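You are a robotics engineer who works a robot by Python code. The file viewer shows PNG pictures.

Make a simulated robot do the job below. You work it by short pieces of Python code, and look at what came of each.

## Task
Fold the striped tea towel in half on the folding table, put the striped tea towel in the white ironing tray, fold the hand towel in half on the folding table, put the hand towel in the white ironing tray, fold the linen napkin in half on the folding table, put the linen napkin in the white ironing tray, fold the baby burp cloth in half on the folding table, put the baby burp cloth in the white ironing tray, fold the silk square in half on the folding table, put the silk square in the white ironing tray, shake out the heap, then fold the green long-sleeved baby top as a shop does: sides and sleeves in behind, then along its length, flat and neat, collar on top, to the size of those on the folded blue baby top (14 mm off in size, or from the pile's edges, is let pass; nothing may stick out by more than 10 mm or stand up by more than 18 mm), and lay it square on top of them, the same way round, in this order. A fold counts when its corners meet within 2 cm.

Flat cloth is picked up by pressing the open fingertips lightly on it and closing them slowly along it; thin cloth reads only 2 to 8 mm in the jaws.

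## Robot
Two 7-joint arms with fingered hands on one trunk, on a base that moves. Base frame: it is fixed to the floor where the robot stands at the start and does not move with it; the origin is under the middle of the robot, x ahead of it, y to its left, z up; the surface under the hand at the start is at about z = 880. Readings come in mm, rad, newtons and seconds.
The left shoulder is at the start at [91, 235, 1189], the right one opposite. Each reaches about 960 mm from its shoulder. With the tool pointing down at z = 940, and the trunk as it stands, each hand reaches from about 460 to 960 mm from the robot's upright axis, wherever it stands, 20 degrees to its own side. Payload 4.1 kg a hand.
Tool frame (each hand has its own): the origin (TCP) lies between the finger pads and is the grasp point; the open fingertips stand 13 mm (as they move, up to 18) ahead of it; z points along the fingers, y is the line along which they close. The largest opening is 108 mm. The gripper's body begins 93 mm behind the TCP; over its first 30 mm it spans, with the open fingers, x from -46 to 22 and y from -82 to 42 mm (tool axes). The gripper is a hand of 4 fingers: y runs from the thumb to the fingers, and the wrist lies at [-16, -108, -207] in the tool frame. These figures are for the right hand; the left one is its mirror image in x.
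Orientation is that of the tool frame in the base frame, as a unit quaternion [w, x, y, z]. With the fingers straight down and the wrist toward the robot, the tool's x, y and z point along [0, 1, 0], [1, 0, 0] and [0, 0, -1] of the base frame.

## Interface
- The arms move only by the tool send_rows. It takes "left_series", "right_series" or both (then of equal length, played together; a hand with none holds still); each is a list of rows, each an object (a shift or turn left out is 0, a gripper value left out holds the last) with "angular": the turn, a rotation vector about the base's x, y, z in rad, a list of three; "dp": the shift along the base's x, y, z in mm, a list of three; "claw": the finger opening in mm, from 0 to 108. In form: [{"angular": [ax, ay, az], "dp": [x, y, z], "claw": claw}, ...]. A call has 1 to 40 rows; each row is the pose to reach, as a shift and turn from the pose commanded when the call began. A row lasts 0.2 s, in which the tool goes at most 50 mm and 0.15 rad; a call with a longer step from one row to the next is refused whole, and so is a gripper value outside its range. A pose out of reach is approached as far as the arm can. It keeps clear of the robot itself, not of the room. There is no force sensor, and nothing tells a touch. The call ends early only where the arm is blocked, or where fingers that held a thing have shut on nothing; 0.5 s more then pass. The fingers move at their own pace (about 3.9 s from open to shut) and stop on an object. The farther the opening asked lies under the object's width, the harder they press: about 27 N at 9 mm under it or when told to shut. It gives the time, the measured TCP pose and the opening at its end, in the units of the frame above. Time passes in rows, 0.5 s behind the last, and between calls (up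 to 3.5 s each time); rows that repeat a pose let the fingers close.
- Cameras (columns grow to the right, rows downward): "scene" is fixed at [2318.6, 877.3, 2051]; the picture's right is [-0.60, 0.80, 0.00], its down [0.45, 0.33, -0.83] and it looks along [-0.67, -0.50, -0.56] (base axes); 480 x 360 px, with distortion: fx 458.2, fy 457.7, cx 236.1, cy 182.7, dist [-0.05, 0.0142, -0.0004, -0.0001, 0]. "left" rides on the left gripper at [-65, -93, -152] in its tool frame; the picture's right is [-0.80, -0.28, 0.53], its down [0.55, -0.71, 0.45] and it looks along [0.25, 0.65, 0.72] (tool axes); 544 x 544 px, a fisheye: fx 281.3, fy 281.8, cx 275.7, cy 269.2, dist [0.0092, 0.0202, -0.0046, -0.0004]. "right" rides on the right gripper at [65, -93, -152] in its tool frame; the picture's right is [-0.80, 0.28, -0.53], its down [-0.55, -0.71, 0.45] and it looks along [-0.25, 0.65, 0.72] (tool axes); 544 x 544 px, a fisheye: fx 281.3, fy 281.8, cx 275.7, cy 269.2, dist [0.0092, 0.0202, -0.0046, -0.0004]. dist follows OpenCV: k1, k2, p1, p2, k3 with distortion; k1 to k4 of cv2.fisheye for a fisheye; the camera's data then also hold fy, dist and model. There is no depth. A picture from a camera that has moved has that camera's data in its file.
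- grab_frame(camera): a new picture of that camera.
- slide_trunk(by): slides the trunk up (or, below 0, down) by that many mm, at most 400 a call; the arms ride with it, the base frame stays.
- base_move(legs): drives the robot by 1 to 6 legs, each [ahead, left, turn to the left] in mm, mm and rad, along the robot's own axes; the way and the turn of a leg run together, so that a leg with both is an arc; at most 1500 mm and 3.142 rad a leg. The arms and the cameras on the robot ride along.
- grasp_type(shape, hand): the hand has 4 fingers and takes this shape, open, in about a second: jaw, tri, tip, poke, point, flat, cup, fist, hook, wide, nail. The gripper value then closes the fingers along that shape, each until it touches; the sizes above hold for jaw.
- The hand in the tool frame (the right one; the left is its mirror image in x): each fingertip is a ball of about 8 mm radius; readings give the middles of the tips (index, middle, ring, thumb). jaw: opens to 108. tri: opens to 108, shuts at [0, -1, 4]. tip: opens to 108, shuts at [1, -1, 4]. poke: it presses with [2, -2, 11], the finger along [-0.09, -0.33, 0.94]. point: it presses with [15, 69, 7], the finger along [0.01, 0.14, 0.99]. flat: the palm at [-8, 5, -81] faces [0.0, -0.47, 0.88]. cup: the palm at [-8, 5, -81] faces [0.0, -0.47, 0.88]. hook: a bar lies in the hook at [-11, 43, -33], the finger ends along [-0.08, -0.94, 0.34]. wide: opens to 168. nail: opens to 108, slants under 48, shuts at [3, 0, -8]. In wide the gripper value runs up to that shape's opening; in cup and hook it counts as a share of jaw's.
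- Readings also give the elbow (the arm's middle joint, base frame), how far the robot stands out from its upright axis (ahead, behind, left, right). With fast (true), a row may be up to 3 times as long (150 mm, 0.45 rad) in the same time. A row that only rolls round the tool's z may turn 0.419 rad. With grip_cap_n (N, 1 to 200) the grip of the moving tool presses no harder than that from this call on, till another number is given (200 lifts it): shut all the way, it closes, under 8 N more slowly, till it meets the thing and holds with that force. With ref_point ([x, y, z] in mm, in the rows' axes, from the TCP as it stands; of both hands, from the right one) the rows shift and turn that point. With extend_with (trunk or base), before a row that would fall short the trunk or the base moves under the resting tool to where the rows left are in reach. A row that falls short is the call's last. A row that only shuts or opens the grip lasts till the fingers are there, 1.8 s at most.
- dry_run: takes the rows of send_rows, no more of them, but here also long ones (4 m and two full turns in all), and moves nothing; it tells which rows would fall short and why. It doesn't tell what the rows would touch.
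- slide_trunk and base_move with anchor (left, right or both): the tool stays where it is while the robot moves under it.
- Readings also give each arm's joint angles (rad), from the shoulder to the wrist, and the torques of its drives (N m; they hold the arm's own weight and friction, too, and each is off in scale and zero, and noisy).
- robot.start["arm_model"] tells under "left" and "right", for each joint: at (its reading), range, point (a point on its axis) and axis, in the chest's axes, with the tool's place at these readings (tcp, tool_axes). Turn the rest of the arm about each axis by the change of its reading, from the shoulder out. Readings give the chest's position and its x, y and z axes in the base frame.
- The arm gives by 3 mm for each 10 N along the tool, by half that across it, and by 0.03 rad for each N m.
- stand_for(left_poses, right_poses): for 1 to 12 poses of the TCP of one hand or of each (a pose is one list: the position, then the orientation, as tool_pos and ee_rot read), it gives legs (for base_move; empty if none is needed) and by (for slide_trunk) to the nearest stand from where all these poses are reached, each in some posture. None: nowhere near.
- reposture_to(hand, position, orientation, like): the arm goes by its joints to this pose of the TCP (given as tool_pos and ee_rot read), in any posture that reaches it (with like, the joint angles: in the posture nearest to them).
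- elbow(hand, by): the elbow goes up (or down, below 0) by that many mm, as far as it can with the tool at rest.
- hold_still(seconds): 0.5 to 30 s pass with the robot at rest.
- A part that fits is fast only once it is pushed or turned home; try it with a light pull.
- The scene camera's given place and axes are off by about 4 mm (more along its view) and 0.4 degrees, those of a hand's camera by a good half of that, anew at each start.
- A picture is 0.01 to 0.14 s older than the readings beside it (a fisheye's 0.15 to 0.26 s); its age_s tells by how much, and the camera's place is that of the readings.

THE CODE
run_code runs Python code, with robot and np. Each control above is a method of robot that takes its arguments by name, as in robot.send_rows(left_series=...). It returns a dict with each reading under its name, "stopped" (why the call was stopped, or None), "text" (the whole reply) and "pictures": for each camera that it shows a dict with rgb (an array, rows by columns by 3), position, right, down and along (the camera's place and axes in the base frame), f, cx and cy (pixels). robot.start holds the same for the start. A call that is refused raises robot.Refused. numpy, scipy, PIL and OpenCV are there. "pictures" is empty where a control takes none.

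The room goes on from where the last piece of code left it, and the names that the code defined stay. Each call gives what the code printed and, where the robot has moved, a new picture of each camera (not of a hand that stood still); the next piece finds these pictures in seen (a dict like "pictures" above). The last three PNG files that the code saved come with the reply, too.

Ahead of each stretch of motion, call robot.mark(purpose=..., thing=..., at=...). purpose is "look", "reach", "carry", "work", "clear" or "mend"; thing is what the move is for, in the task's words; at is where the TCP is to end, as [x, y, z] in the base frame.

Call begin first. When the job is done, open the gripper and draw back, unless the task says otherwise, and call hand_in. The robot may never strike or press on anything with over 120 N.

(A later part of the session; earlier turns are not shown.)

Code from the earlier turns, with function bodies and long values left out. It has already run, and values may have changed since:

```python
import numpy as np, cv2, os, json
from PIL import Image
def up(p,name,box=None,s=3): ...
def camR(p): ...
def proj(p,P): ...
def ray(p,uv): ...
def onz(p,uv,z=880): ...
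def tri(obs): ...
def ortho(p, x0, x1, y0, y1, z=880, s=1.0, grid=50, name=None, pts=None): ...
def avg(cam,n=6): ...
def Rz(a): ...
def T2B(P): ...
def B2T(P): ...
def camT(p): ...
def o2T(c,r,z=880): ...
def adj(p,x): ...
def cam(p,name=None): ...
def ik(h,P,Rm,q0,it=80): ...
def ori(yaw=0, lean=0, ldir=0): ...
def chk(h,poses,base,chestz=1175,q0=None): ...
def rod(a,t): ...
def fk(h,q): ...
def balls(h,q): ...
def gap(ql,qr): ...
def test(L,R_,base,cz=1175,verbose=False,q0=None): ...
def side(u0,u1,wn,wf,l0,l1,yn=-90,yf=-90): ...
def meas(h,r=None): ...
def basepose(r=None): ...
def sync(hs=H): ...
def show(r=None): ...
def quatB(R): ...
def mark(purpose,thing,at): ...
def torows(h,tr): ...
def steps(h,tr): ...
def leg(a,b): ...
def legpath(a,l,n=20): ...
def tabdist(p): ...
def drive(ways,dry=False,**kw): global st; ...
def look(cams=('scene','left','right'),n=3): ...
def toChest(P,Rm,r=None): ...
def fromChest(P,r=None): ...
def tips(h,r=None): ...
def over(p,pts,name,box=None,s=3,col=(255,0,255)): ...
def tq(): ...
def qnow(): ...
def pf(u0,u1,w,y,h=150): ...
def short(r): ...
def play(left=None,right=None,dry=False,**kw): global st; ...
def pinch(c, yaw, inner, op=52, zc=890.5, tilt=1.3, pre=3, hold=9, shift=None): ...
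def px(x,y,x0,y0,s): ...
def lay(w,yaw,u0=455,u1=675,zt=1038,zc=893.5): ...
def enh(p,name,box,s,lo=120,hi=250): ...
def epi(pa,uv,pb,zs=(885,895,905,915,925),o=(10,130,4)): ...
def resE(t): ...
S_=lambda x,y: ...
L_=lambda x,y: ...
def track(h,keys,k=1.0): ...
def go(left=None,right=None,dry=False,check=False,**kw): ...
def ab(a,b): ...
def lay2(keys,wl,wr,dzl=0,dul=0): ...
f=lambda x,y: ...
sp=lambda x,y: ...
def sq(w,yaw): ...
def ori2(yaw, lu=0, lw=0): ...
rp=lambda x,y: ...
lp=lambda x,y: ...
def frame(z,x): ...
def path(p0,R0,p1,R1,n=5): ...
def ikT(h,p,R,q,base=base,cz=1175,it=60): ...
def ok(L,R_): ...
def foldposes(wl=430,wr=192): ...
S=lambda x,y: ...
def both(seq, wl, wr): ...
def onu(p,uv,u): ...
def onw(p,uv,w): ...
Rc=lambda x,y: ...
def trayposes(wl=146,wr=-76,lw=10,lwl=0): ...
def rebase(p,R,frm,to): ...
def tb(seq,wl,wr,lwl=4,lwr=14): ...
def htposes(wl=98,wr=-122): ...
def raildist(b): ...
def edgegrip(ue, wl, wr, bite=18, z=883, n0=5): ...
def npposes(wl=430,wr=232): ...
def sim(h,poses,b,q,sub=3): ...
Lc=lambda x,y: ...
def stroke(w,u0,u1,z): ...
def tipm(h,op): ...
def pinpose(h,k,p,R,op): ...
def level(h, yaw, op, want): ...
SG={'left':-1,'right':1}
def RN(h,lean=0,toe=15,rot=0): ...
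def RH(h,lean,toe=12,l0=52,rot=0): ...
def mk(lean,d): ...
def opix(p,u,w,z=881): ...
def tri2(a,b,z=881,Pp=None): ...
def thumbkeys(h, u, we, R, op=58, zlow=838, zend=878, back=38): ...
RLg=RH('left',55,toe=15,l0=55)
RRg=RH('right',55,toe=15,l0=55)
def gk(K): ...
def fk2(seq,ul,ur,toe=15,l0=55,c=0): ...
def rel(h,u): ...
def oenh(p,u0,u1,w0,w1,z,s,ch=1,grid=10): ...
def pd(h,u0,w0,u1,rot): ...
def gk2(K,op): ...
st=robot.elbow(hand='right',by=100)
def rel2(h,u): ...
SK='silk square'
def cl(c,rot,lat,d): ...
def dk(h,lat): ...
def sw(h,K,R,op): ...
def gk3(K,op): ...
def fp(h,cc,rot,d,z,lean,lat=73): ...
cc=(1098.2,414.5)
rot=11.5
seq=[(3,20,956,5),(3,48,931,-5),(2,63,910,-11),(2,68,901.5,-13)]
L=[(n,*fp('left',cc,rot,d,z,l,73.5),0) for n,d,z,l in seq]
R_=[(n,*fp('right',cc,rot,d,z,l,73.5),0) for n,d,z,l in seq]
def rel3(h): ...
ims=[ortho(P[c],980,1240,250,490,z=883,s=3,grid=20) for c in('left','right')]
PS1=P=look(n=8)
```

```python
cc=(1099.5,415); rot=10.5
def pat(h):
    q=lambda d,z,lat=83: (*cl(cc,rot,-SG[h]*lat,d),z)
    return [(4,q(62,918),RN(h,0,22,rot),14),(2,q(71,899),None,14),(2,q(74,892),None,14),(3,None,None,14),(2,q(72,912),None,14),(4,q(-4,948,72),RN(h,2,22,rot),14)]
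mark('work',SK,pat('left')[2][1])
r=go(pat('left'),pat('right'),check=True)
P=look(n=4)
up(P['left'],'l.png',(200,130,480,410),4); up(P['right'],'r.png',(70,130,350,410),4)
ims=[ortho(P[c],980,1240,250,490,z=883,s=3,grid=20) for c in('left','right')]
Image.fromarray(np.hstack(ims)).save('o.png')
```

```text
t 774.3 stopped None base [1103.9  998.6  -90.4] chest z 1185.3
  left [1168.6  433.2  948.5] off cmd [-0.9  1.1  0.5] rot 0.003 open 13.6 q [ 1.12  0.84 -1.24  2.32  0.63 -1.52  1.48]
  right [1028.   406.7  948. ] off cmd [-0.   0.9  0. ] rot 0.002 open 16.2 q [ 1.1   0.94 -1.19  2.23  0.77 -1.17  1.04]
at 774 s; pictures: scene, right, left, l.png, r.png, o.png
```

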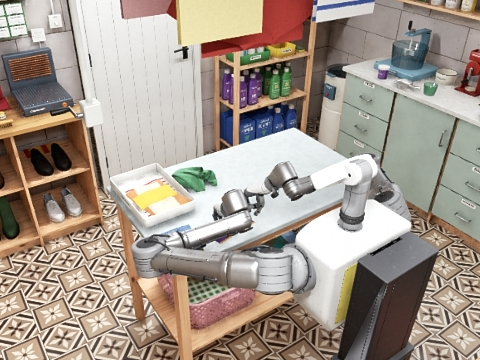

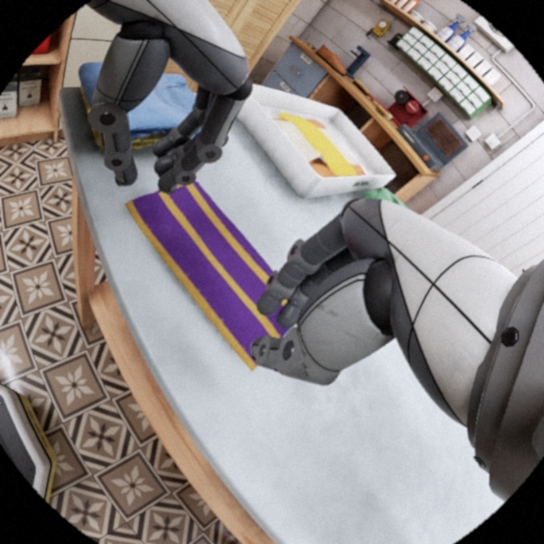

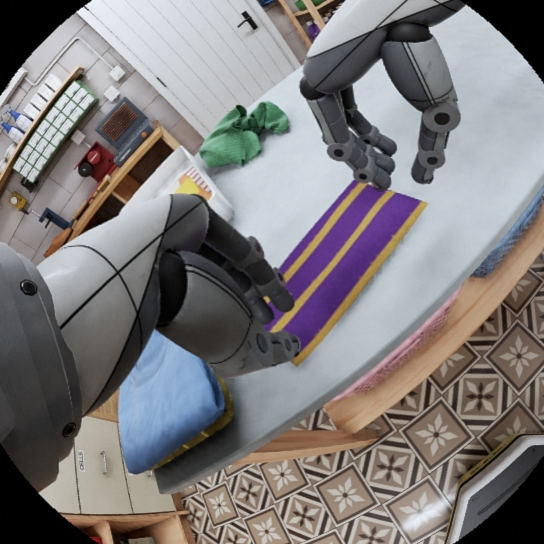

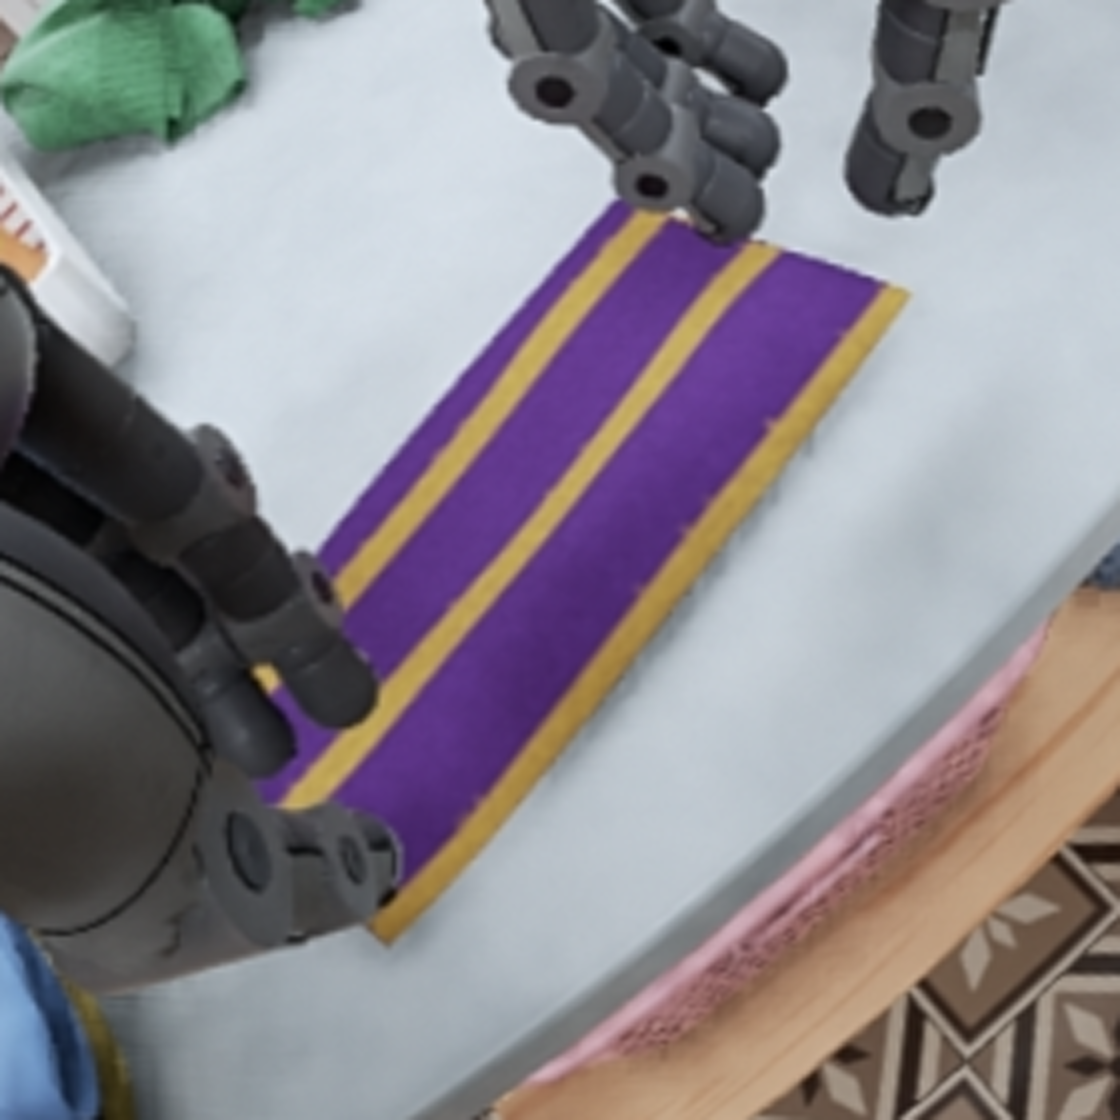

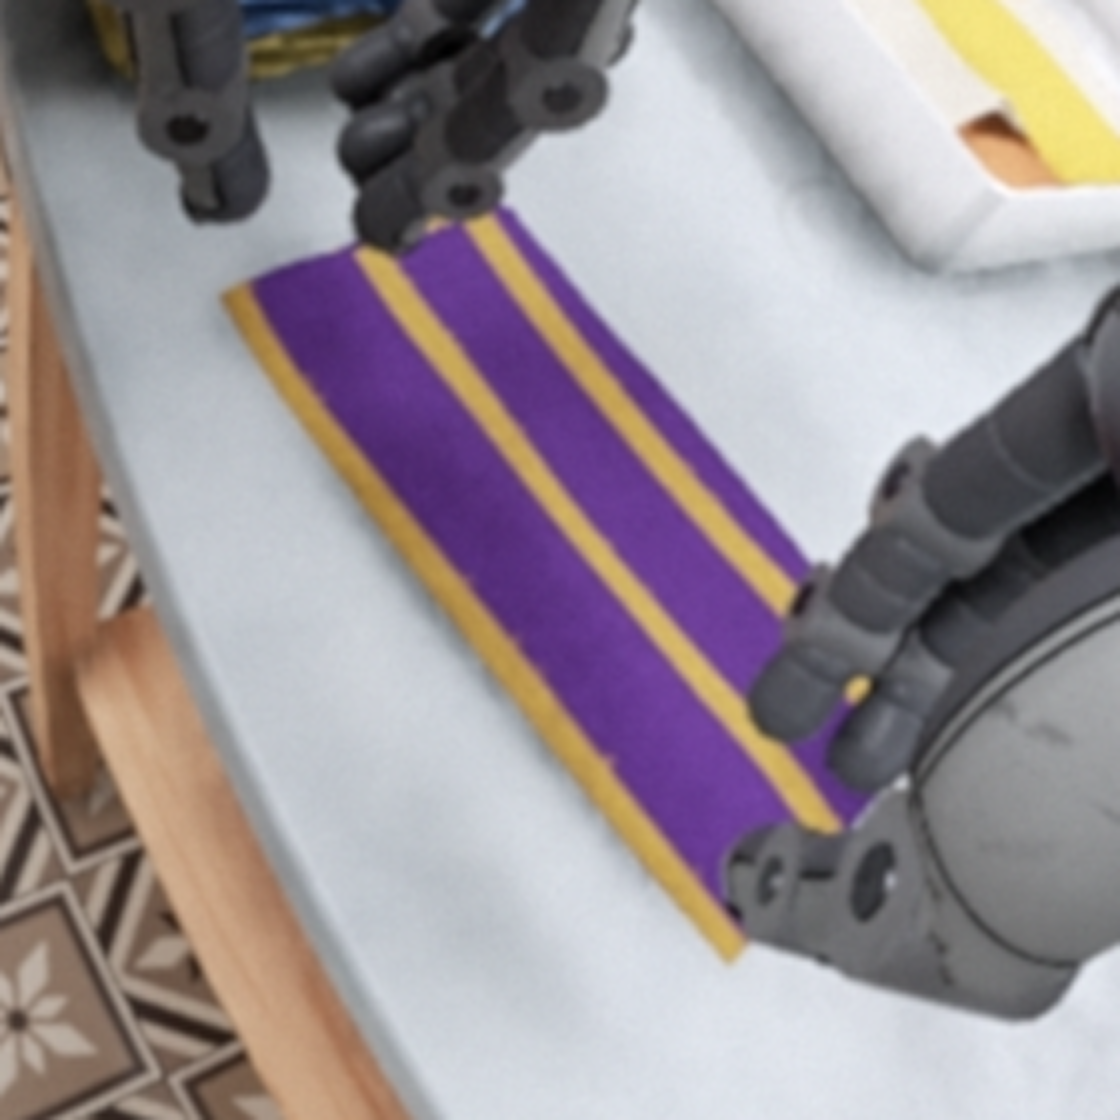

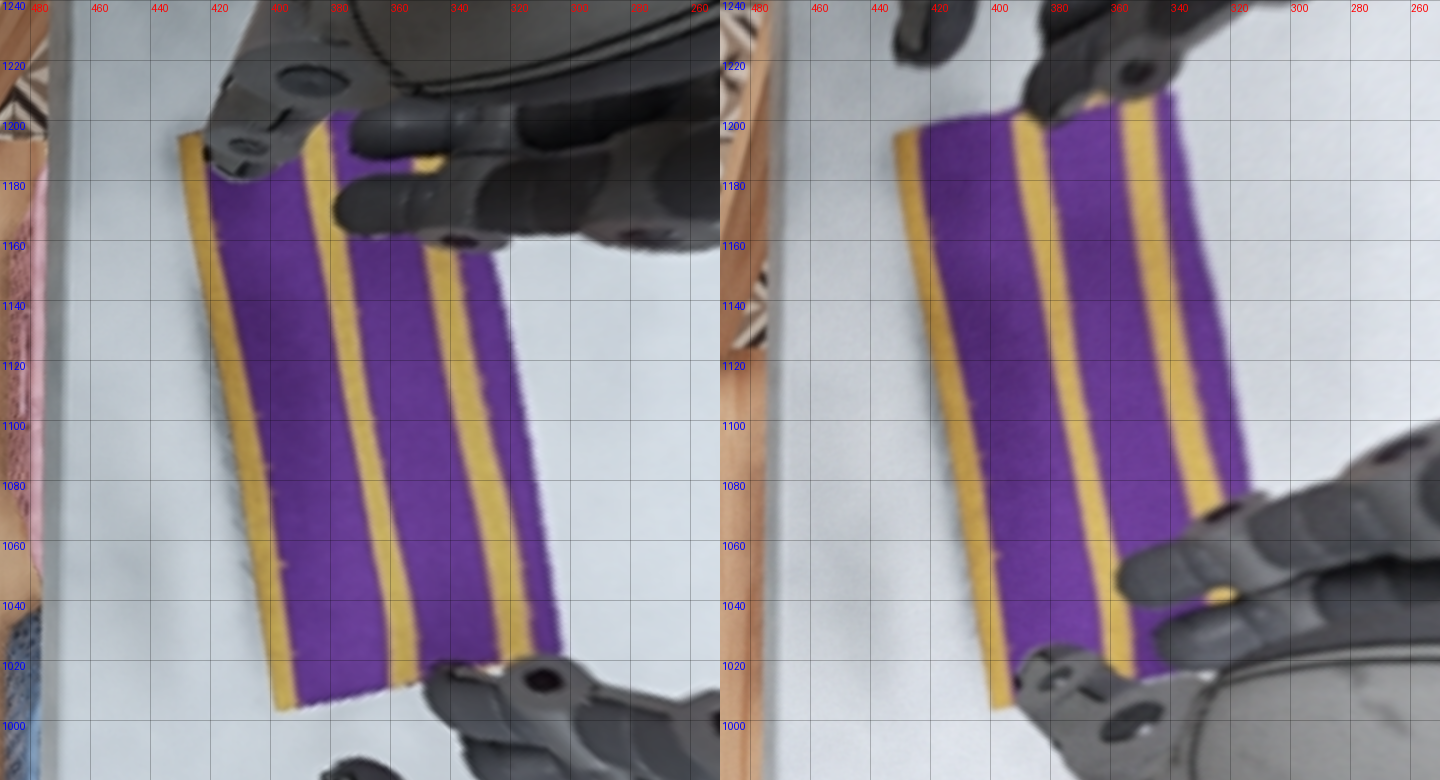

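```python
z=891.5
ways=[((1099.5,415),9.5),((1099,430),7),((1100,480),0),((1100,494),0)]
def dk2(h,lat):
    p=[cl(c,r,lat,28) for c,r in ways]; Rr=[RN(h,2,22,r) for c,r in ways]
    return [(3,(p[0][0],p[0][1]+1,905),Rr[0],14),(2,(*p[0],z),None,14),(1,None,None,14),(2,(*p[1],z),Rr[1],14),(3,(*p[2],z),Rr[2],14),(2,(*p[3],z),Rr[3],14),(1,None,None,14),(2,(p[3][0],p[3][1]+3,914),None,18)]
KL=thumbkeys('left',1175,468.5,RLg,op=48,zlow=848,zend=877.5,back=36); KR=thumbkeys('right',1025,469,RRg,op=48,zlow=848,zend=877.5,back=36)
L=dk2('left',73)+sw('left',KL,RLg,48); R_=dk2('right',-73)+sw('right',KR,RRg,48)
mark('reach',SK,KL[0][0])
r=go(L,R_,check=True)
P=look()
up(P['left'],'l.png',(150,130,520,430),3); up(P['right'],'r.png',(20,130,390,430),3)
print(np.round(tips('left'),1)); print(np.round(tips('right'),1))
```

```text
t 780.0 stopped None base [1103.9  998.6  -90.4] chest z 1184.8
  left [1167.2  500.9  876.1] off cmd [-1.1  1.   0.3] rot 0.007 open 47.0 q [ 0.56  0.79 -1.55  2.12 -1.1  -1.34  1.82]
  right [1031.5  501.3  876.6] off cmd [-0.2  0.9  0.8] rot 0.005 open 44.6 q [ 0.47  0.78 -1.45  2.12 -1.12 -1.26  1.78]
[[1152.3  483.3  899.4]
 [1170.8  478.5  898.9]
 [1188.1  476.4  902.1]
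 [1174.7  515.8  848. ]]
[[1045.3  482.2  899.6]
 [1028.2  477.9  899.6]
 [1008.6  476.8  903. ]
 [1024.5  515.1  848.9]]
at 780 s; pictures: scene, right, left, l.png, r.png
```

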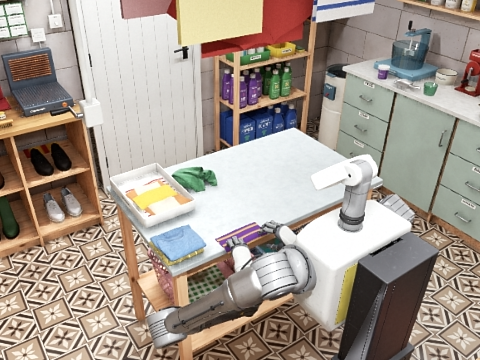

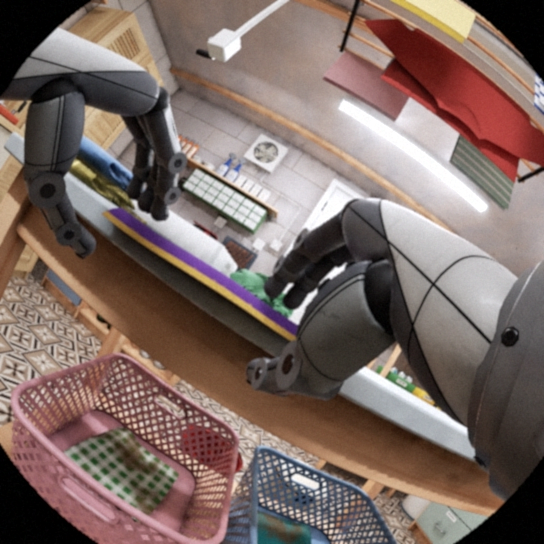

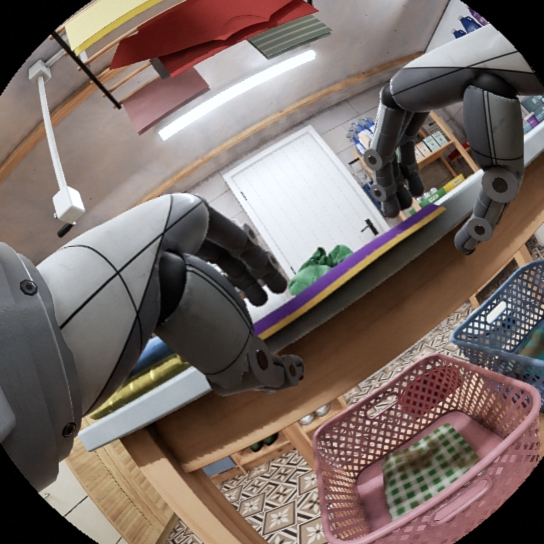

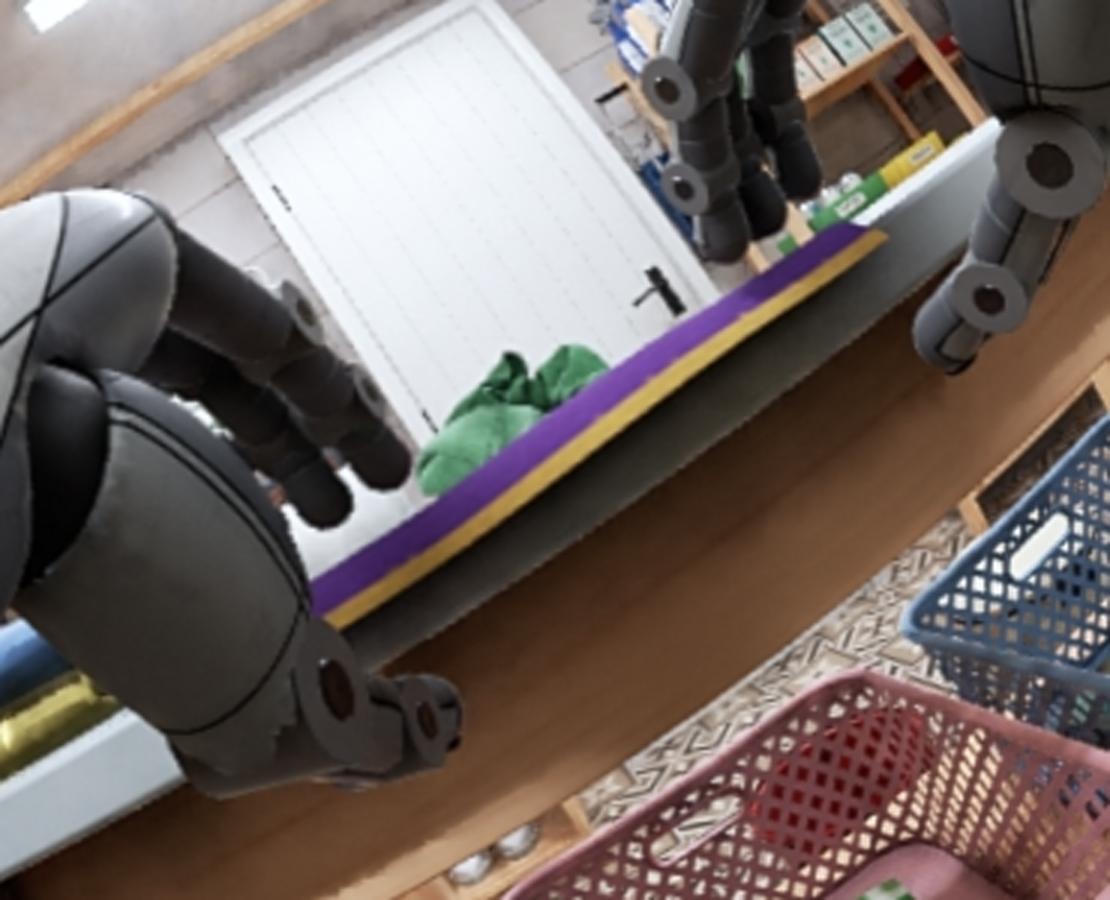

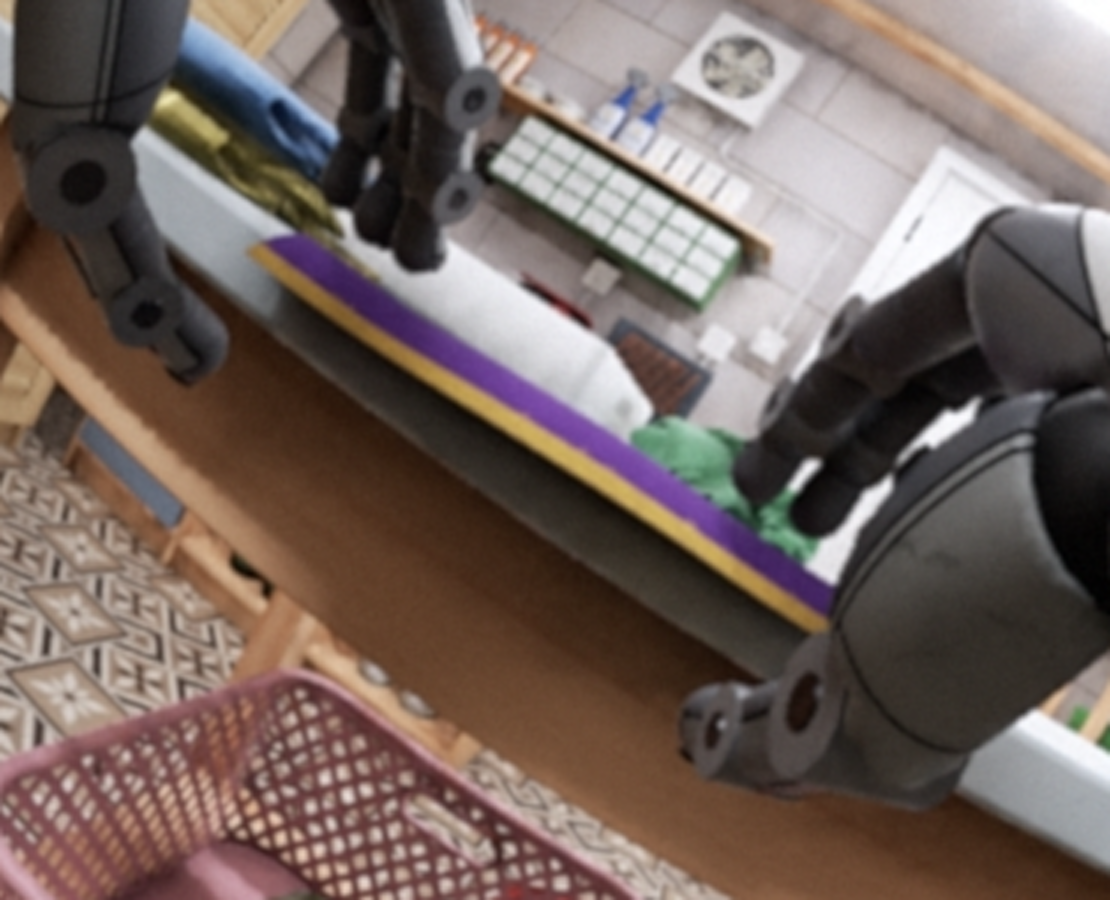

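```python
print(np.round(onw(P['left'],px(888,236,150,130,3),492),1),np.round(onw(P['right'],px(247,252,20,130,3),492),1))
KL=thumbkeys('left',1167,468,RLg,op=48,zlow=852,zend=877.5); KR=thumbkeys('right',1033,468.5,RRg,op=48,zlow=852,zend=877.5)
mark('reach',SK,KL[3][0])
r=go(gk2(KL,48),gk2(KR,48),check=True,grip_cap_n=10)
P=look()
up(P['left'],'l.png',(150,130,520,430),3); up(P['right'],'r.png',(20,130,390,430),3)
print(np.round(tips('left'),1)); print(np.round(tips('right'),1))
```

```text
[1007.3  492.   877.1] [1191.4  492.   873.2]
t 784.9 stopped None base [1103.9  998.6  -90.4] chest z 1185.3
  left [1165.8  476.9  888.6] off cmd [-1.4  1.2  2. ] rot 0.010 open 0.0 q [ 0.59  0.79 -1.5   2.1  -1.05 -1.3   1.82]
  right [1031.9  476.8  887.4] off cmd [-0.8  0.6  0.8] rot 0.004 open 4.4 q [ 0.52  0.79 -1.42  2.11 -1.06 -1.23  1.78]
[[1154.8  472.2  891.2]
 [1173.5  467.2  890.1]
 [1193.4  469.8  888. ]
 [1165.2  479.1  877. ]]
[[1041.5  470.6  893.3]
 [1025.6  466.   892.1]
 [1004.7  467.6  891. ]
 [1032.4  479.3  880.1]]
at 785 s; pictures: scene, right, left, l.png, r.png
```

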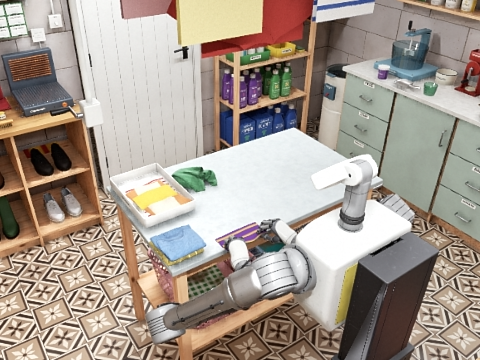

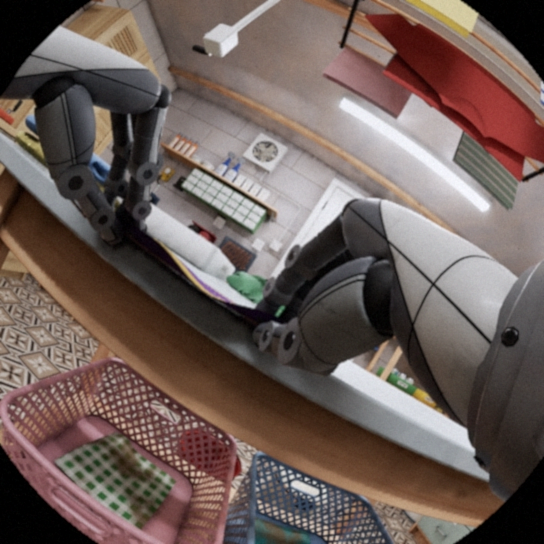

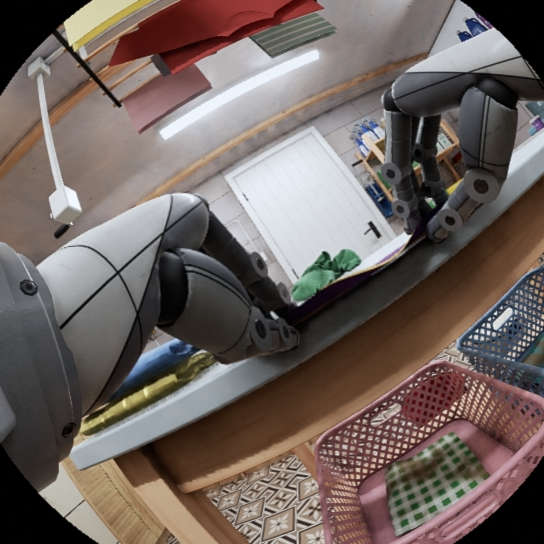

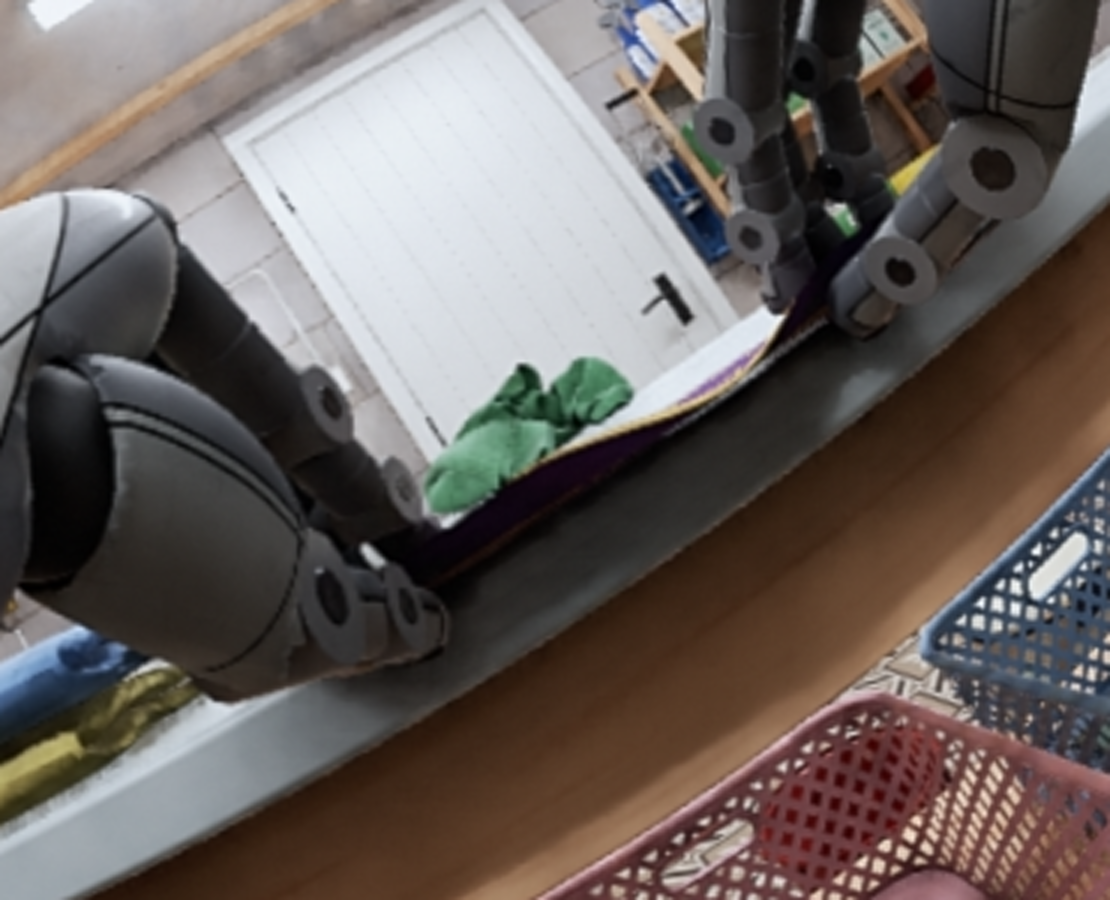

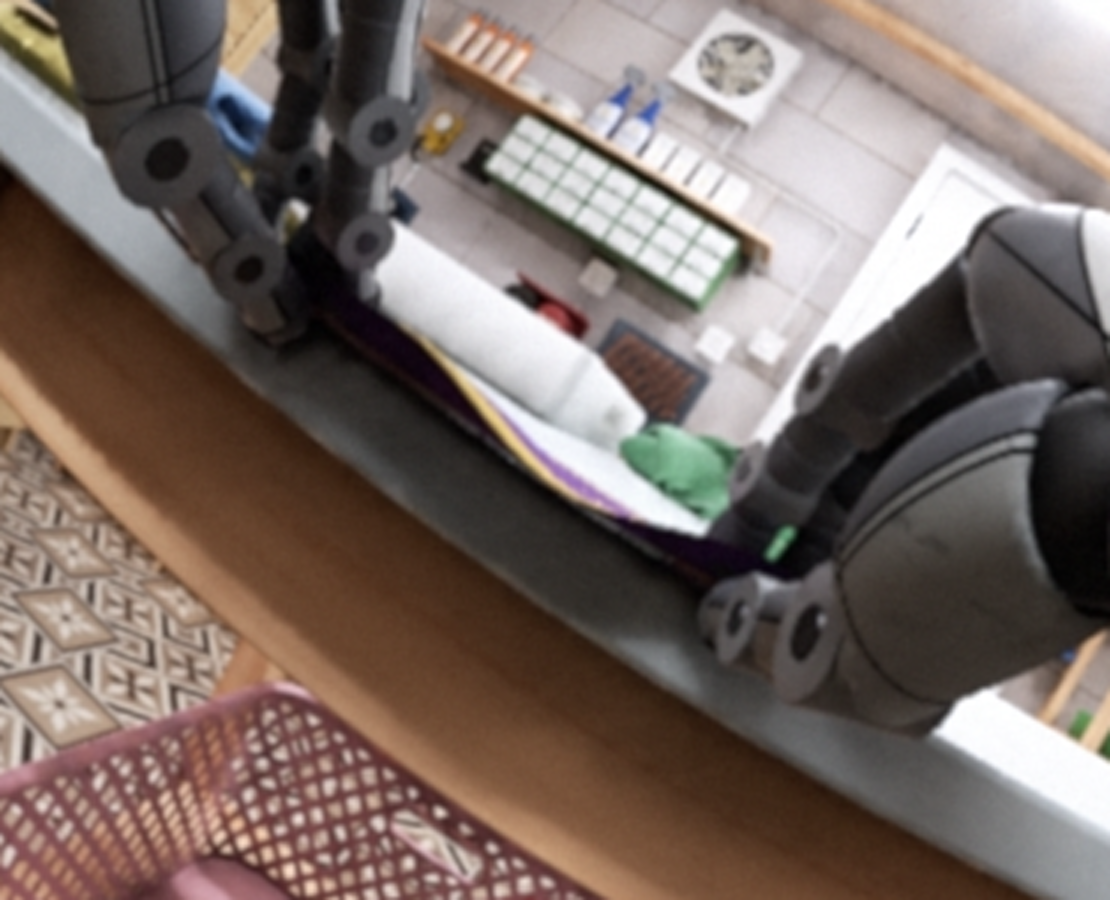

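```python
def fk3(seq,c=0,half=66):
    return [(n,(u+half,w,z),RH('left',l,toe=15,l0=55),c) for n,u,w,z,l in seq],[(n,(u-half,w,z),RH('right',l,toe=15,l0=55),c) for n,u,w,z,l in seq]
L,R_=fk3([(2,1100,472,905,53),(4,1102,435,965,42),(5,1122,345,1025,30),(4,1148,255,1035,24)])
mark('carry',SK,(1340,72,1035))
r=go(L,R_,check=True)
el,er=B2T(st['left_elbow']),B2T(st['right_elbow']); print(el,er)
if r and not r['stopped'] and min(el[2],er[2])>1040:
    drive([(1230,815,-90.4)])
P=look()
up(P['left'],'l.png',s=2); up(P['right'],'r.png',s=2)
ims=[ortho(P[c],1130,1420,-190,200,z=908,s=2,grid=50) for c in('left','right')]
Image.fromarray(np.hstack(ims)).save('o.png')
```

```text
t 788.4 stopped None base [1103.9  998.6  -90.4] chest z 1185.2
  left [1213.6  255.  1035.7] off cmd [-0.4 -0.   0.7] rot 0.006 open 0.0 q [ 1.15  0.97 -1.19  1.96  0.39 -0.96  1.43]
  right [1082.4  255.4 1035.8] off cmd [0.4 0.4 0.8] rot 0.006 open 0.0 q [ 1.15  0.71 -1.12  1.88  0.34 -1.14  1.38]
[1577.59990944  611.16243809 1147.        ] [ 704.22031222  574.12085127 1106.        ]
leg [182.73 127.32  -0.  ] least distance to the table 339.0
t 791.0 stopped None base [1228.5  818.6  -90.3] chest z 1185.2
  left [1337.3   73.4 1036. ] off cmd [0. 0. 0.] rot 0.000 open 0.0 q [ 1.15  0.97 -1.19  1.96  0.39 -0.96  1.44]
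  right [1206.7   73.5 1035.7] off cmd [0. 0. 0.] rot 0.000 open 0.0 q [ 1.15  0.71 -1.12  1.88  0.34 -1.14  1.39]
at 791 s; pictures: scene, right, left, l.png, r.png, o.png
```

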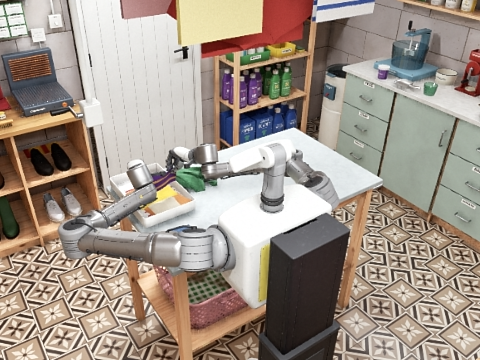

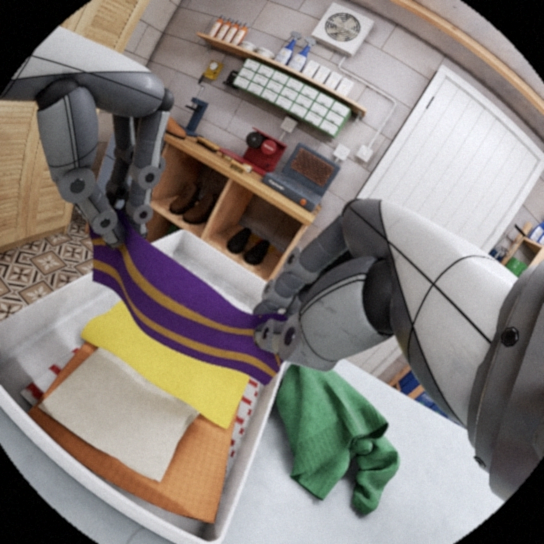

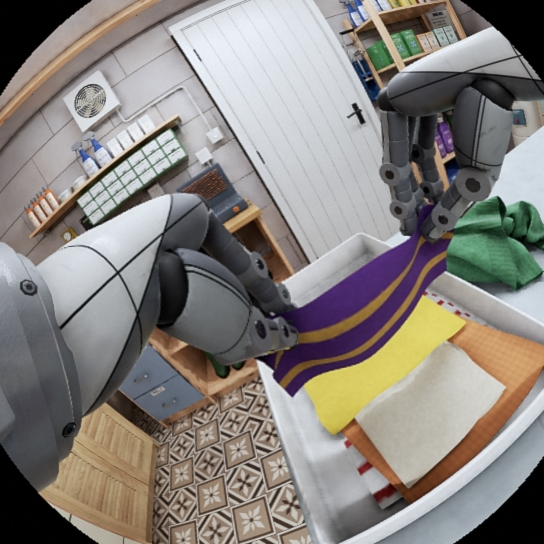

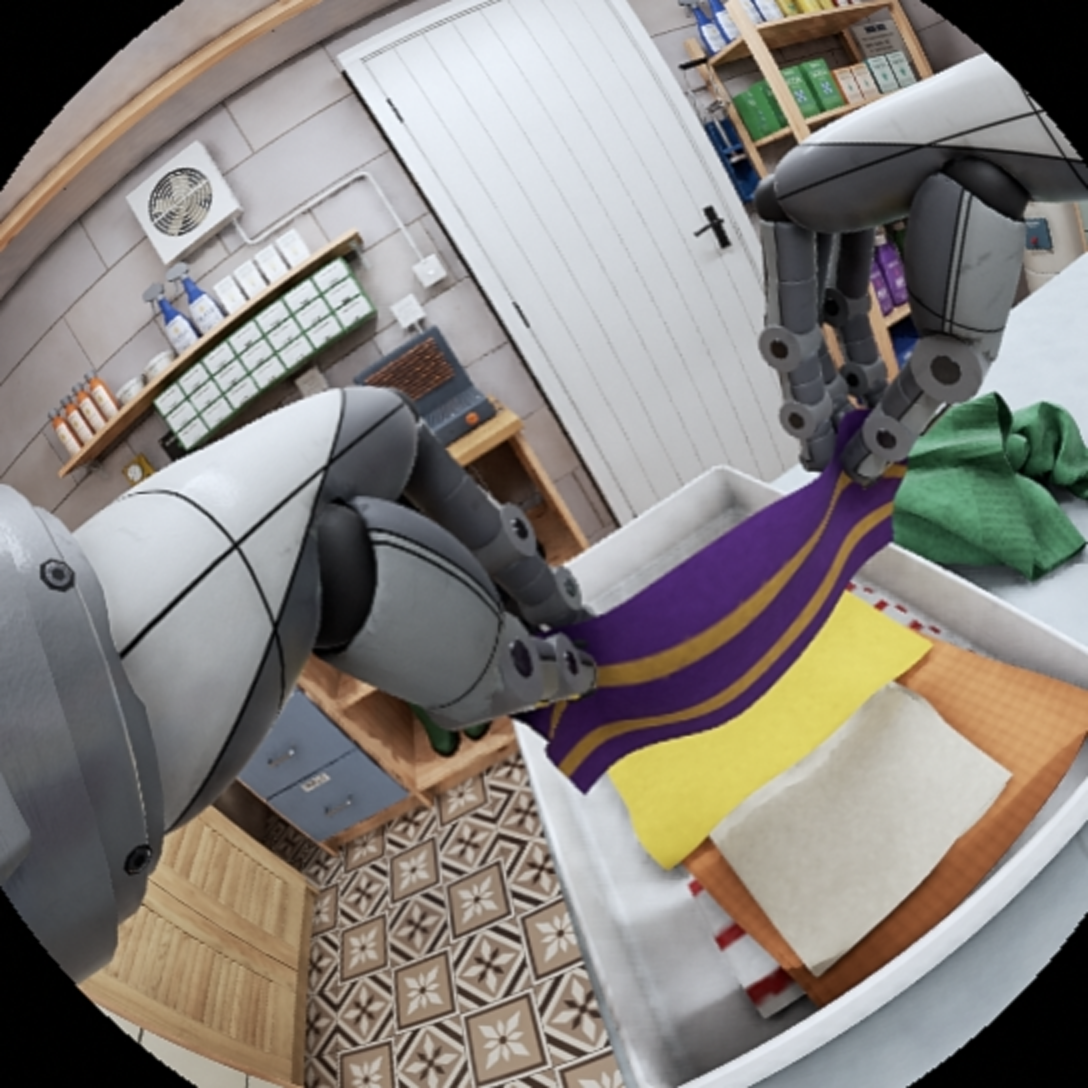

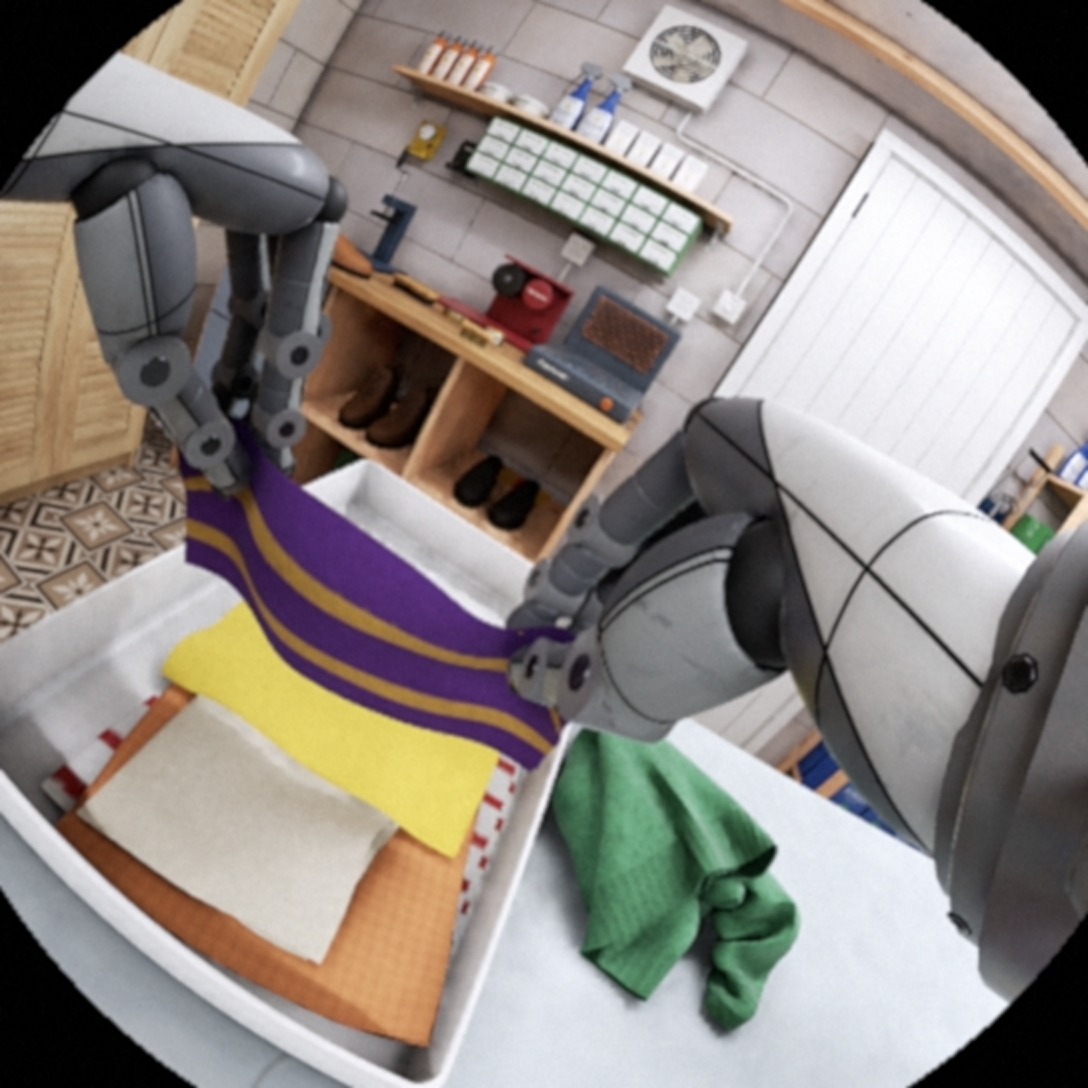

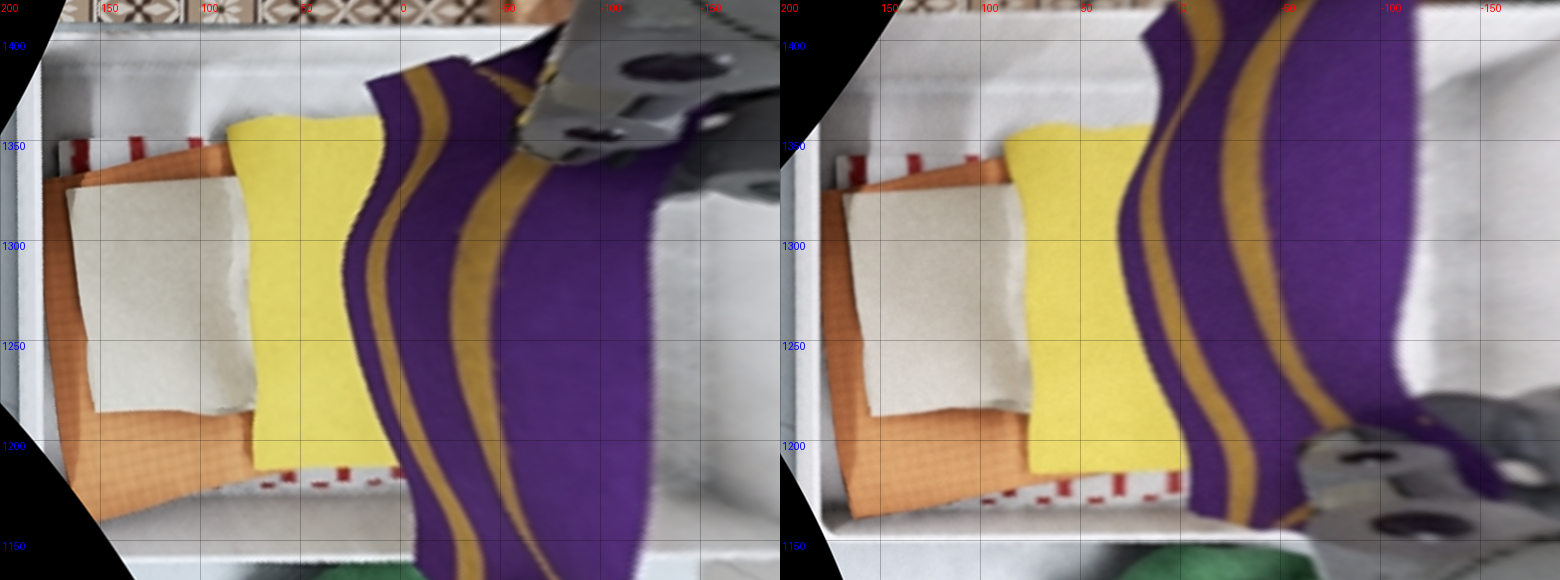

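```python
PS2=P
L,R_=fk3([(5,1274,-28,1022,28),(2,1274,-40,1002,30),(3,1274,-14,978,30),(3,1274,17,955,24),(2,1274,42,938,17),(2,1274,62,932,14)],half=66.5)
mark('carry',SK,L[-1][1])
r=go(L,R_,check=True)
P=look(n=4)
ims=[ortho(P[c],1150,1400,-60,110,z=911,s=3.6,grid=20) for c in('left','right')]
Image.fromarray(np.hstack(ims)).save('o.png')
up(P['left'],'l.png',(200,130,480,410),4); up(P['right'],'r.png',(70,130,350,410),4)
print(np.round(tips('left'),1)); print(np.round(tips('right'),1))
```

```text
t 795.4 stopped None base [1228.5  818.7  -90.3] chest z 1185.0
  left [1340.8   62.   931. ] off cmd [ 0.3 -0.  -1. ] rot 0.007 open 0.0 q [ 1.08  0.88 -1.25  1.8   0.48 -0.88  1.38]
  right [1207.6   61.8  932.1] off cmd [ 0.1 -0.2  0.1] rot 0.005 open 0.0 q [ 1.07  0.63 -1.15  1.71  0.42 -1.05  1.34]
[[1329.8   57.5  928.6]
 [1349.3   55.5  925.9]
 [1368.4   57.2  926.2]
 [1340.8   69.5  925.1]]
[[1218.7   55.4  931. ]
 [1199.5   52.5  929.1]
 [1180.7   55.4  928.2]
 [1208.8   66.7  928. ]]
at 796 s; pictures: scene, right, left, o.png, l.png, r.png
```

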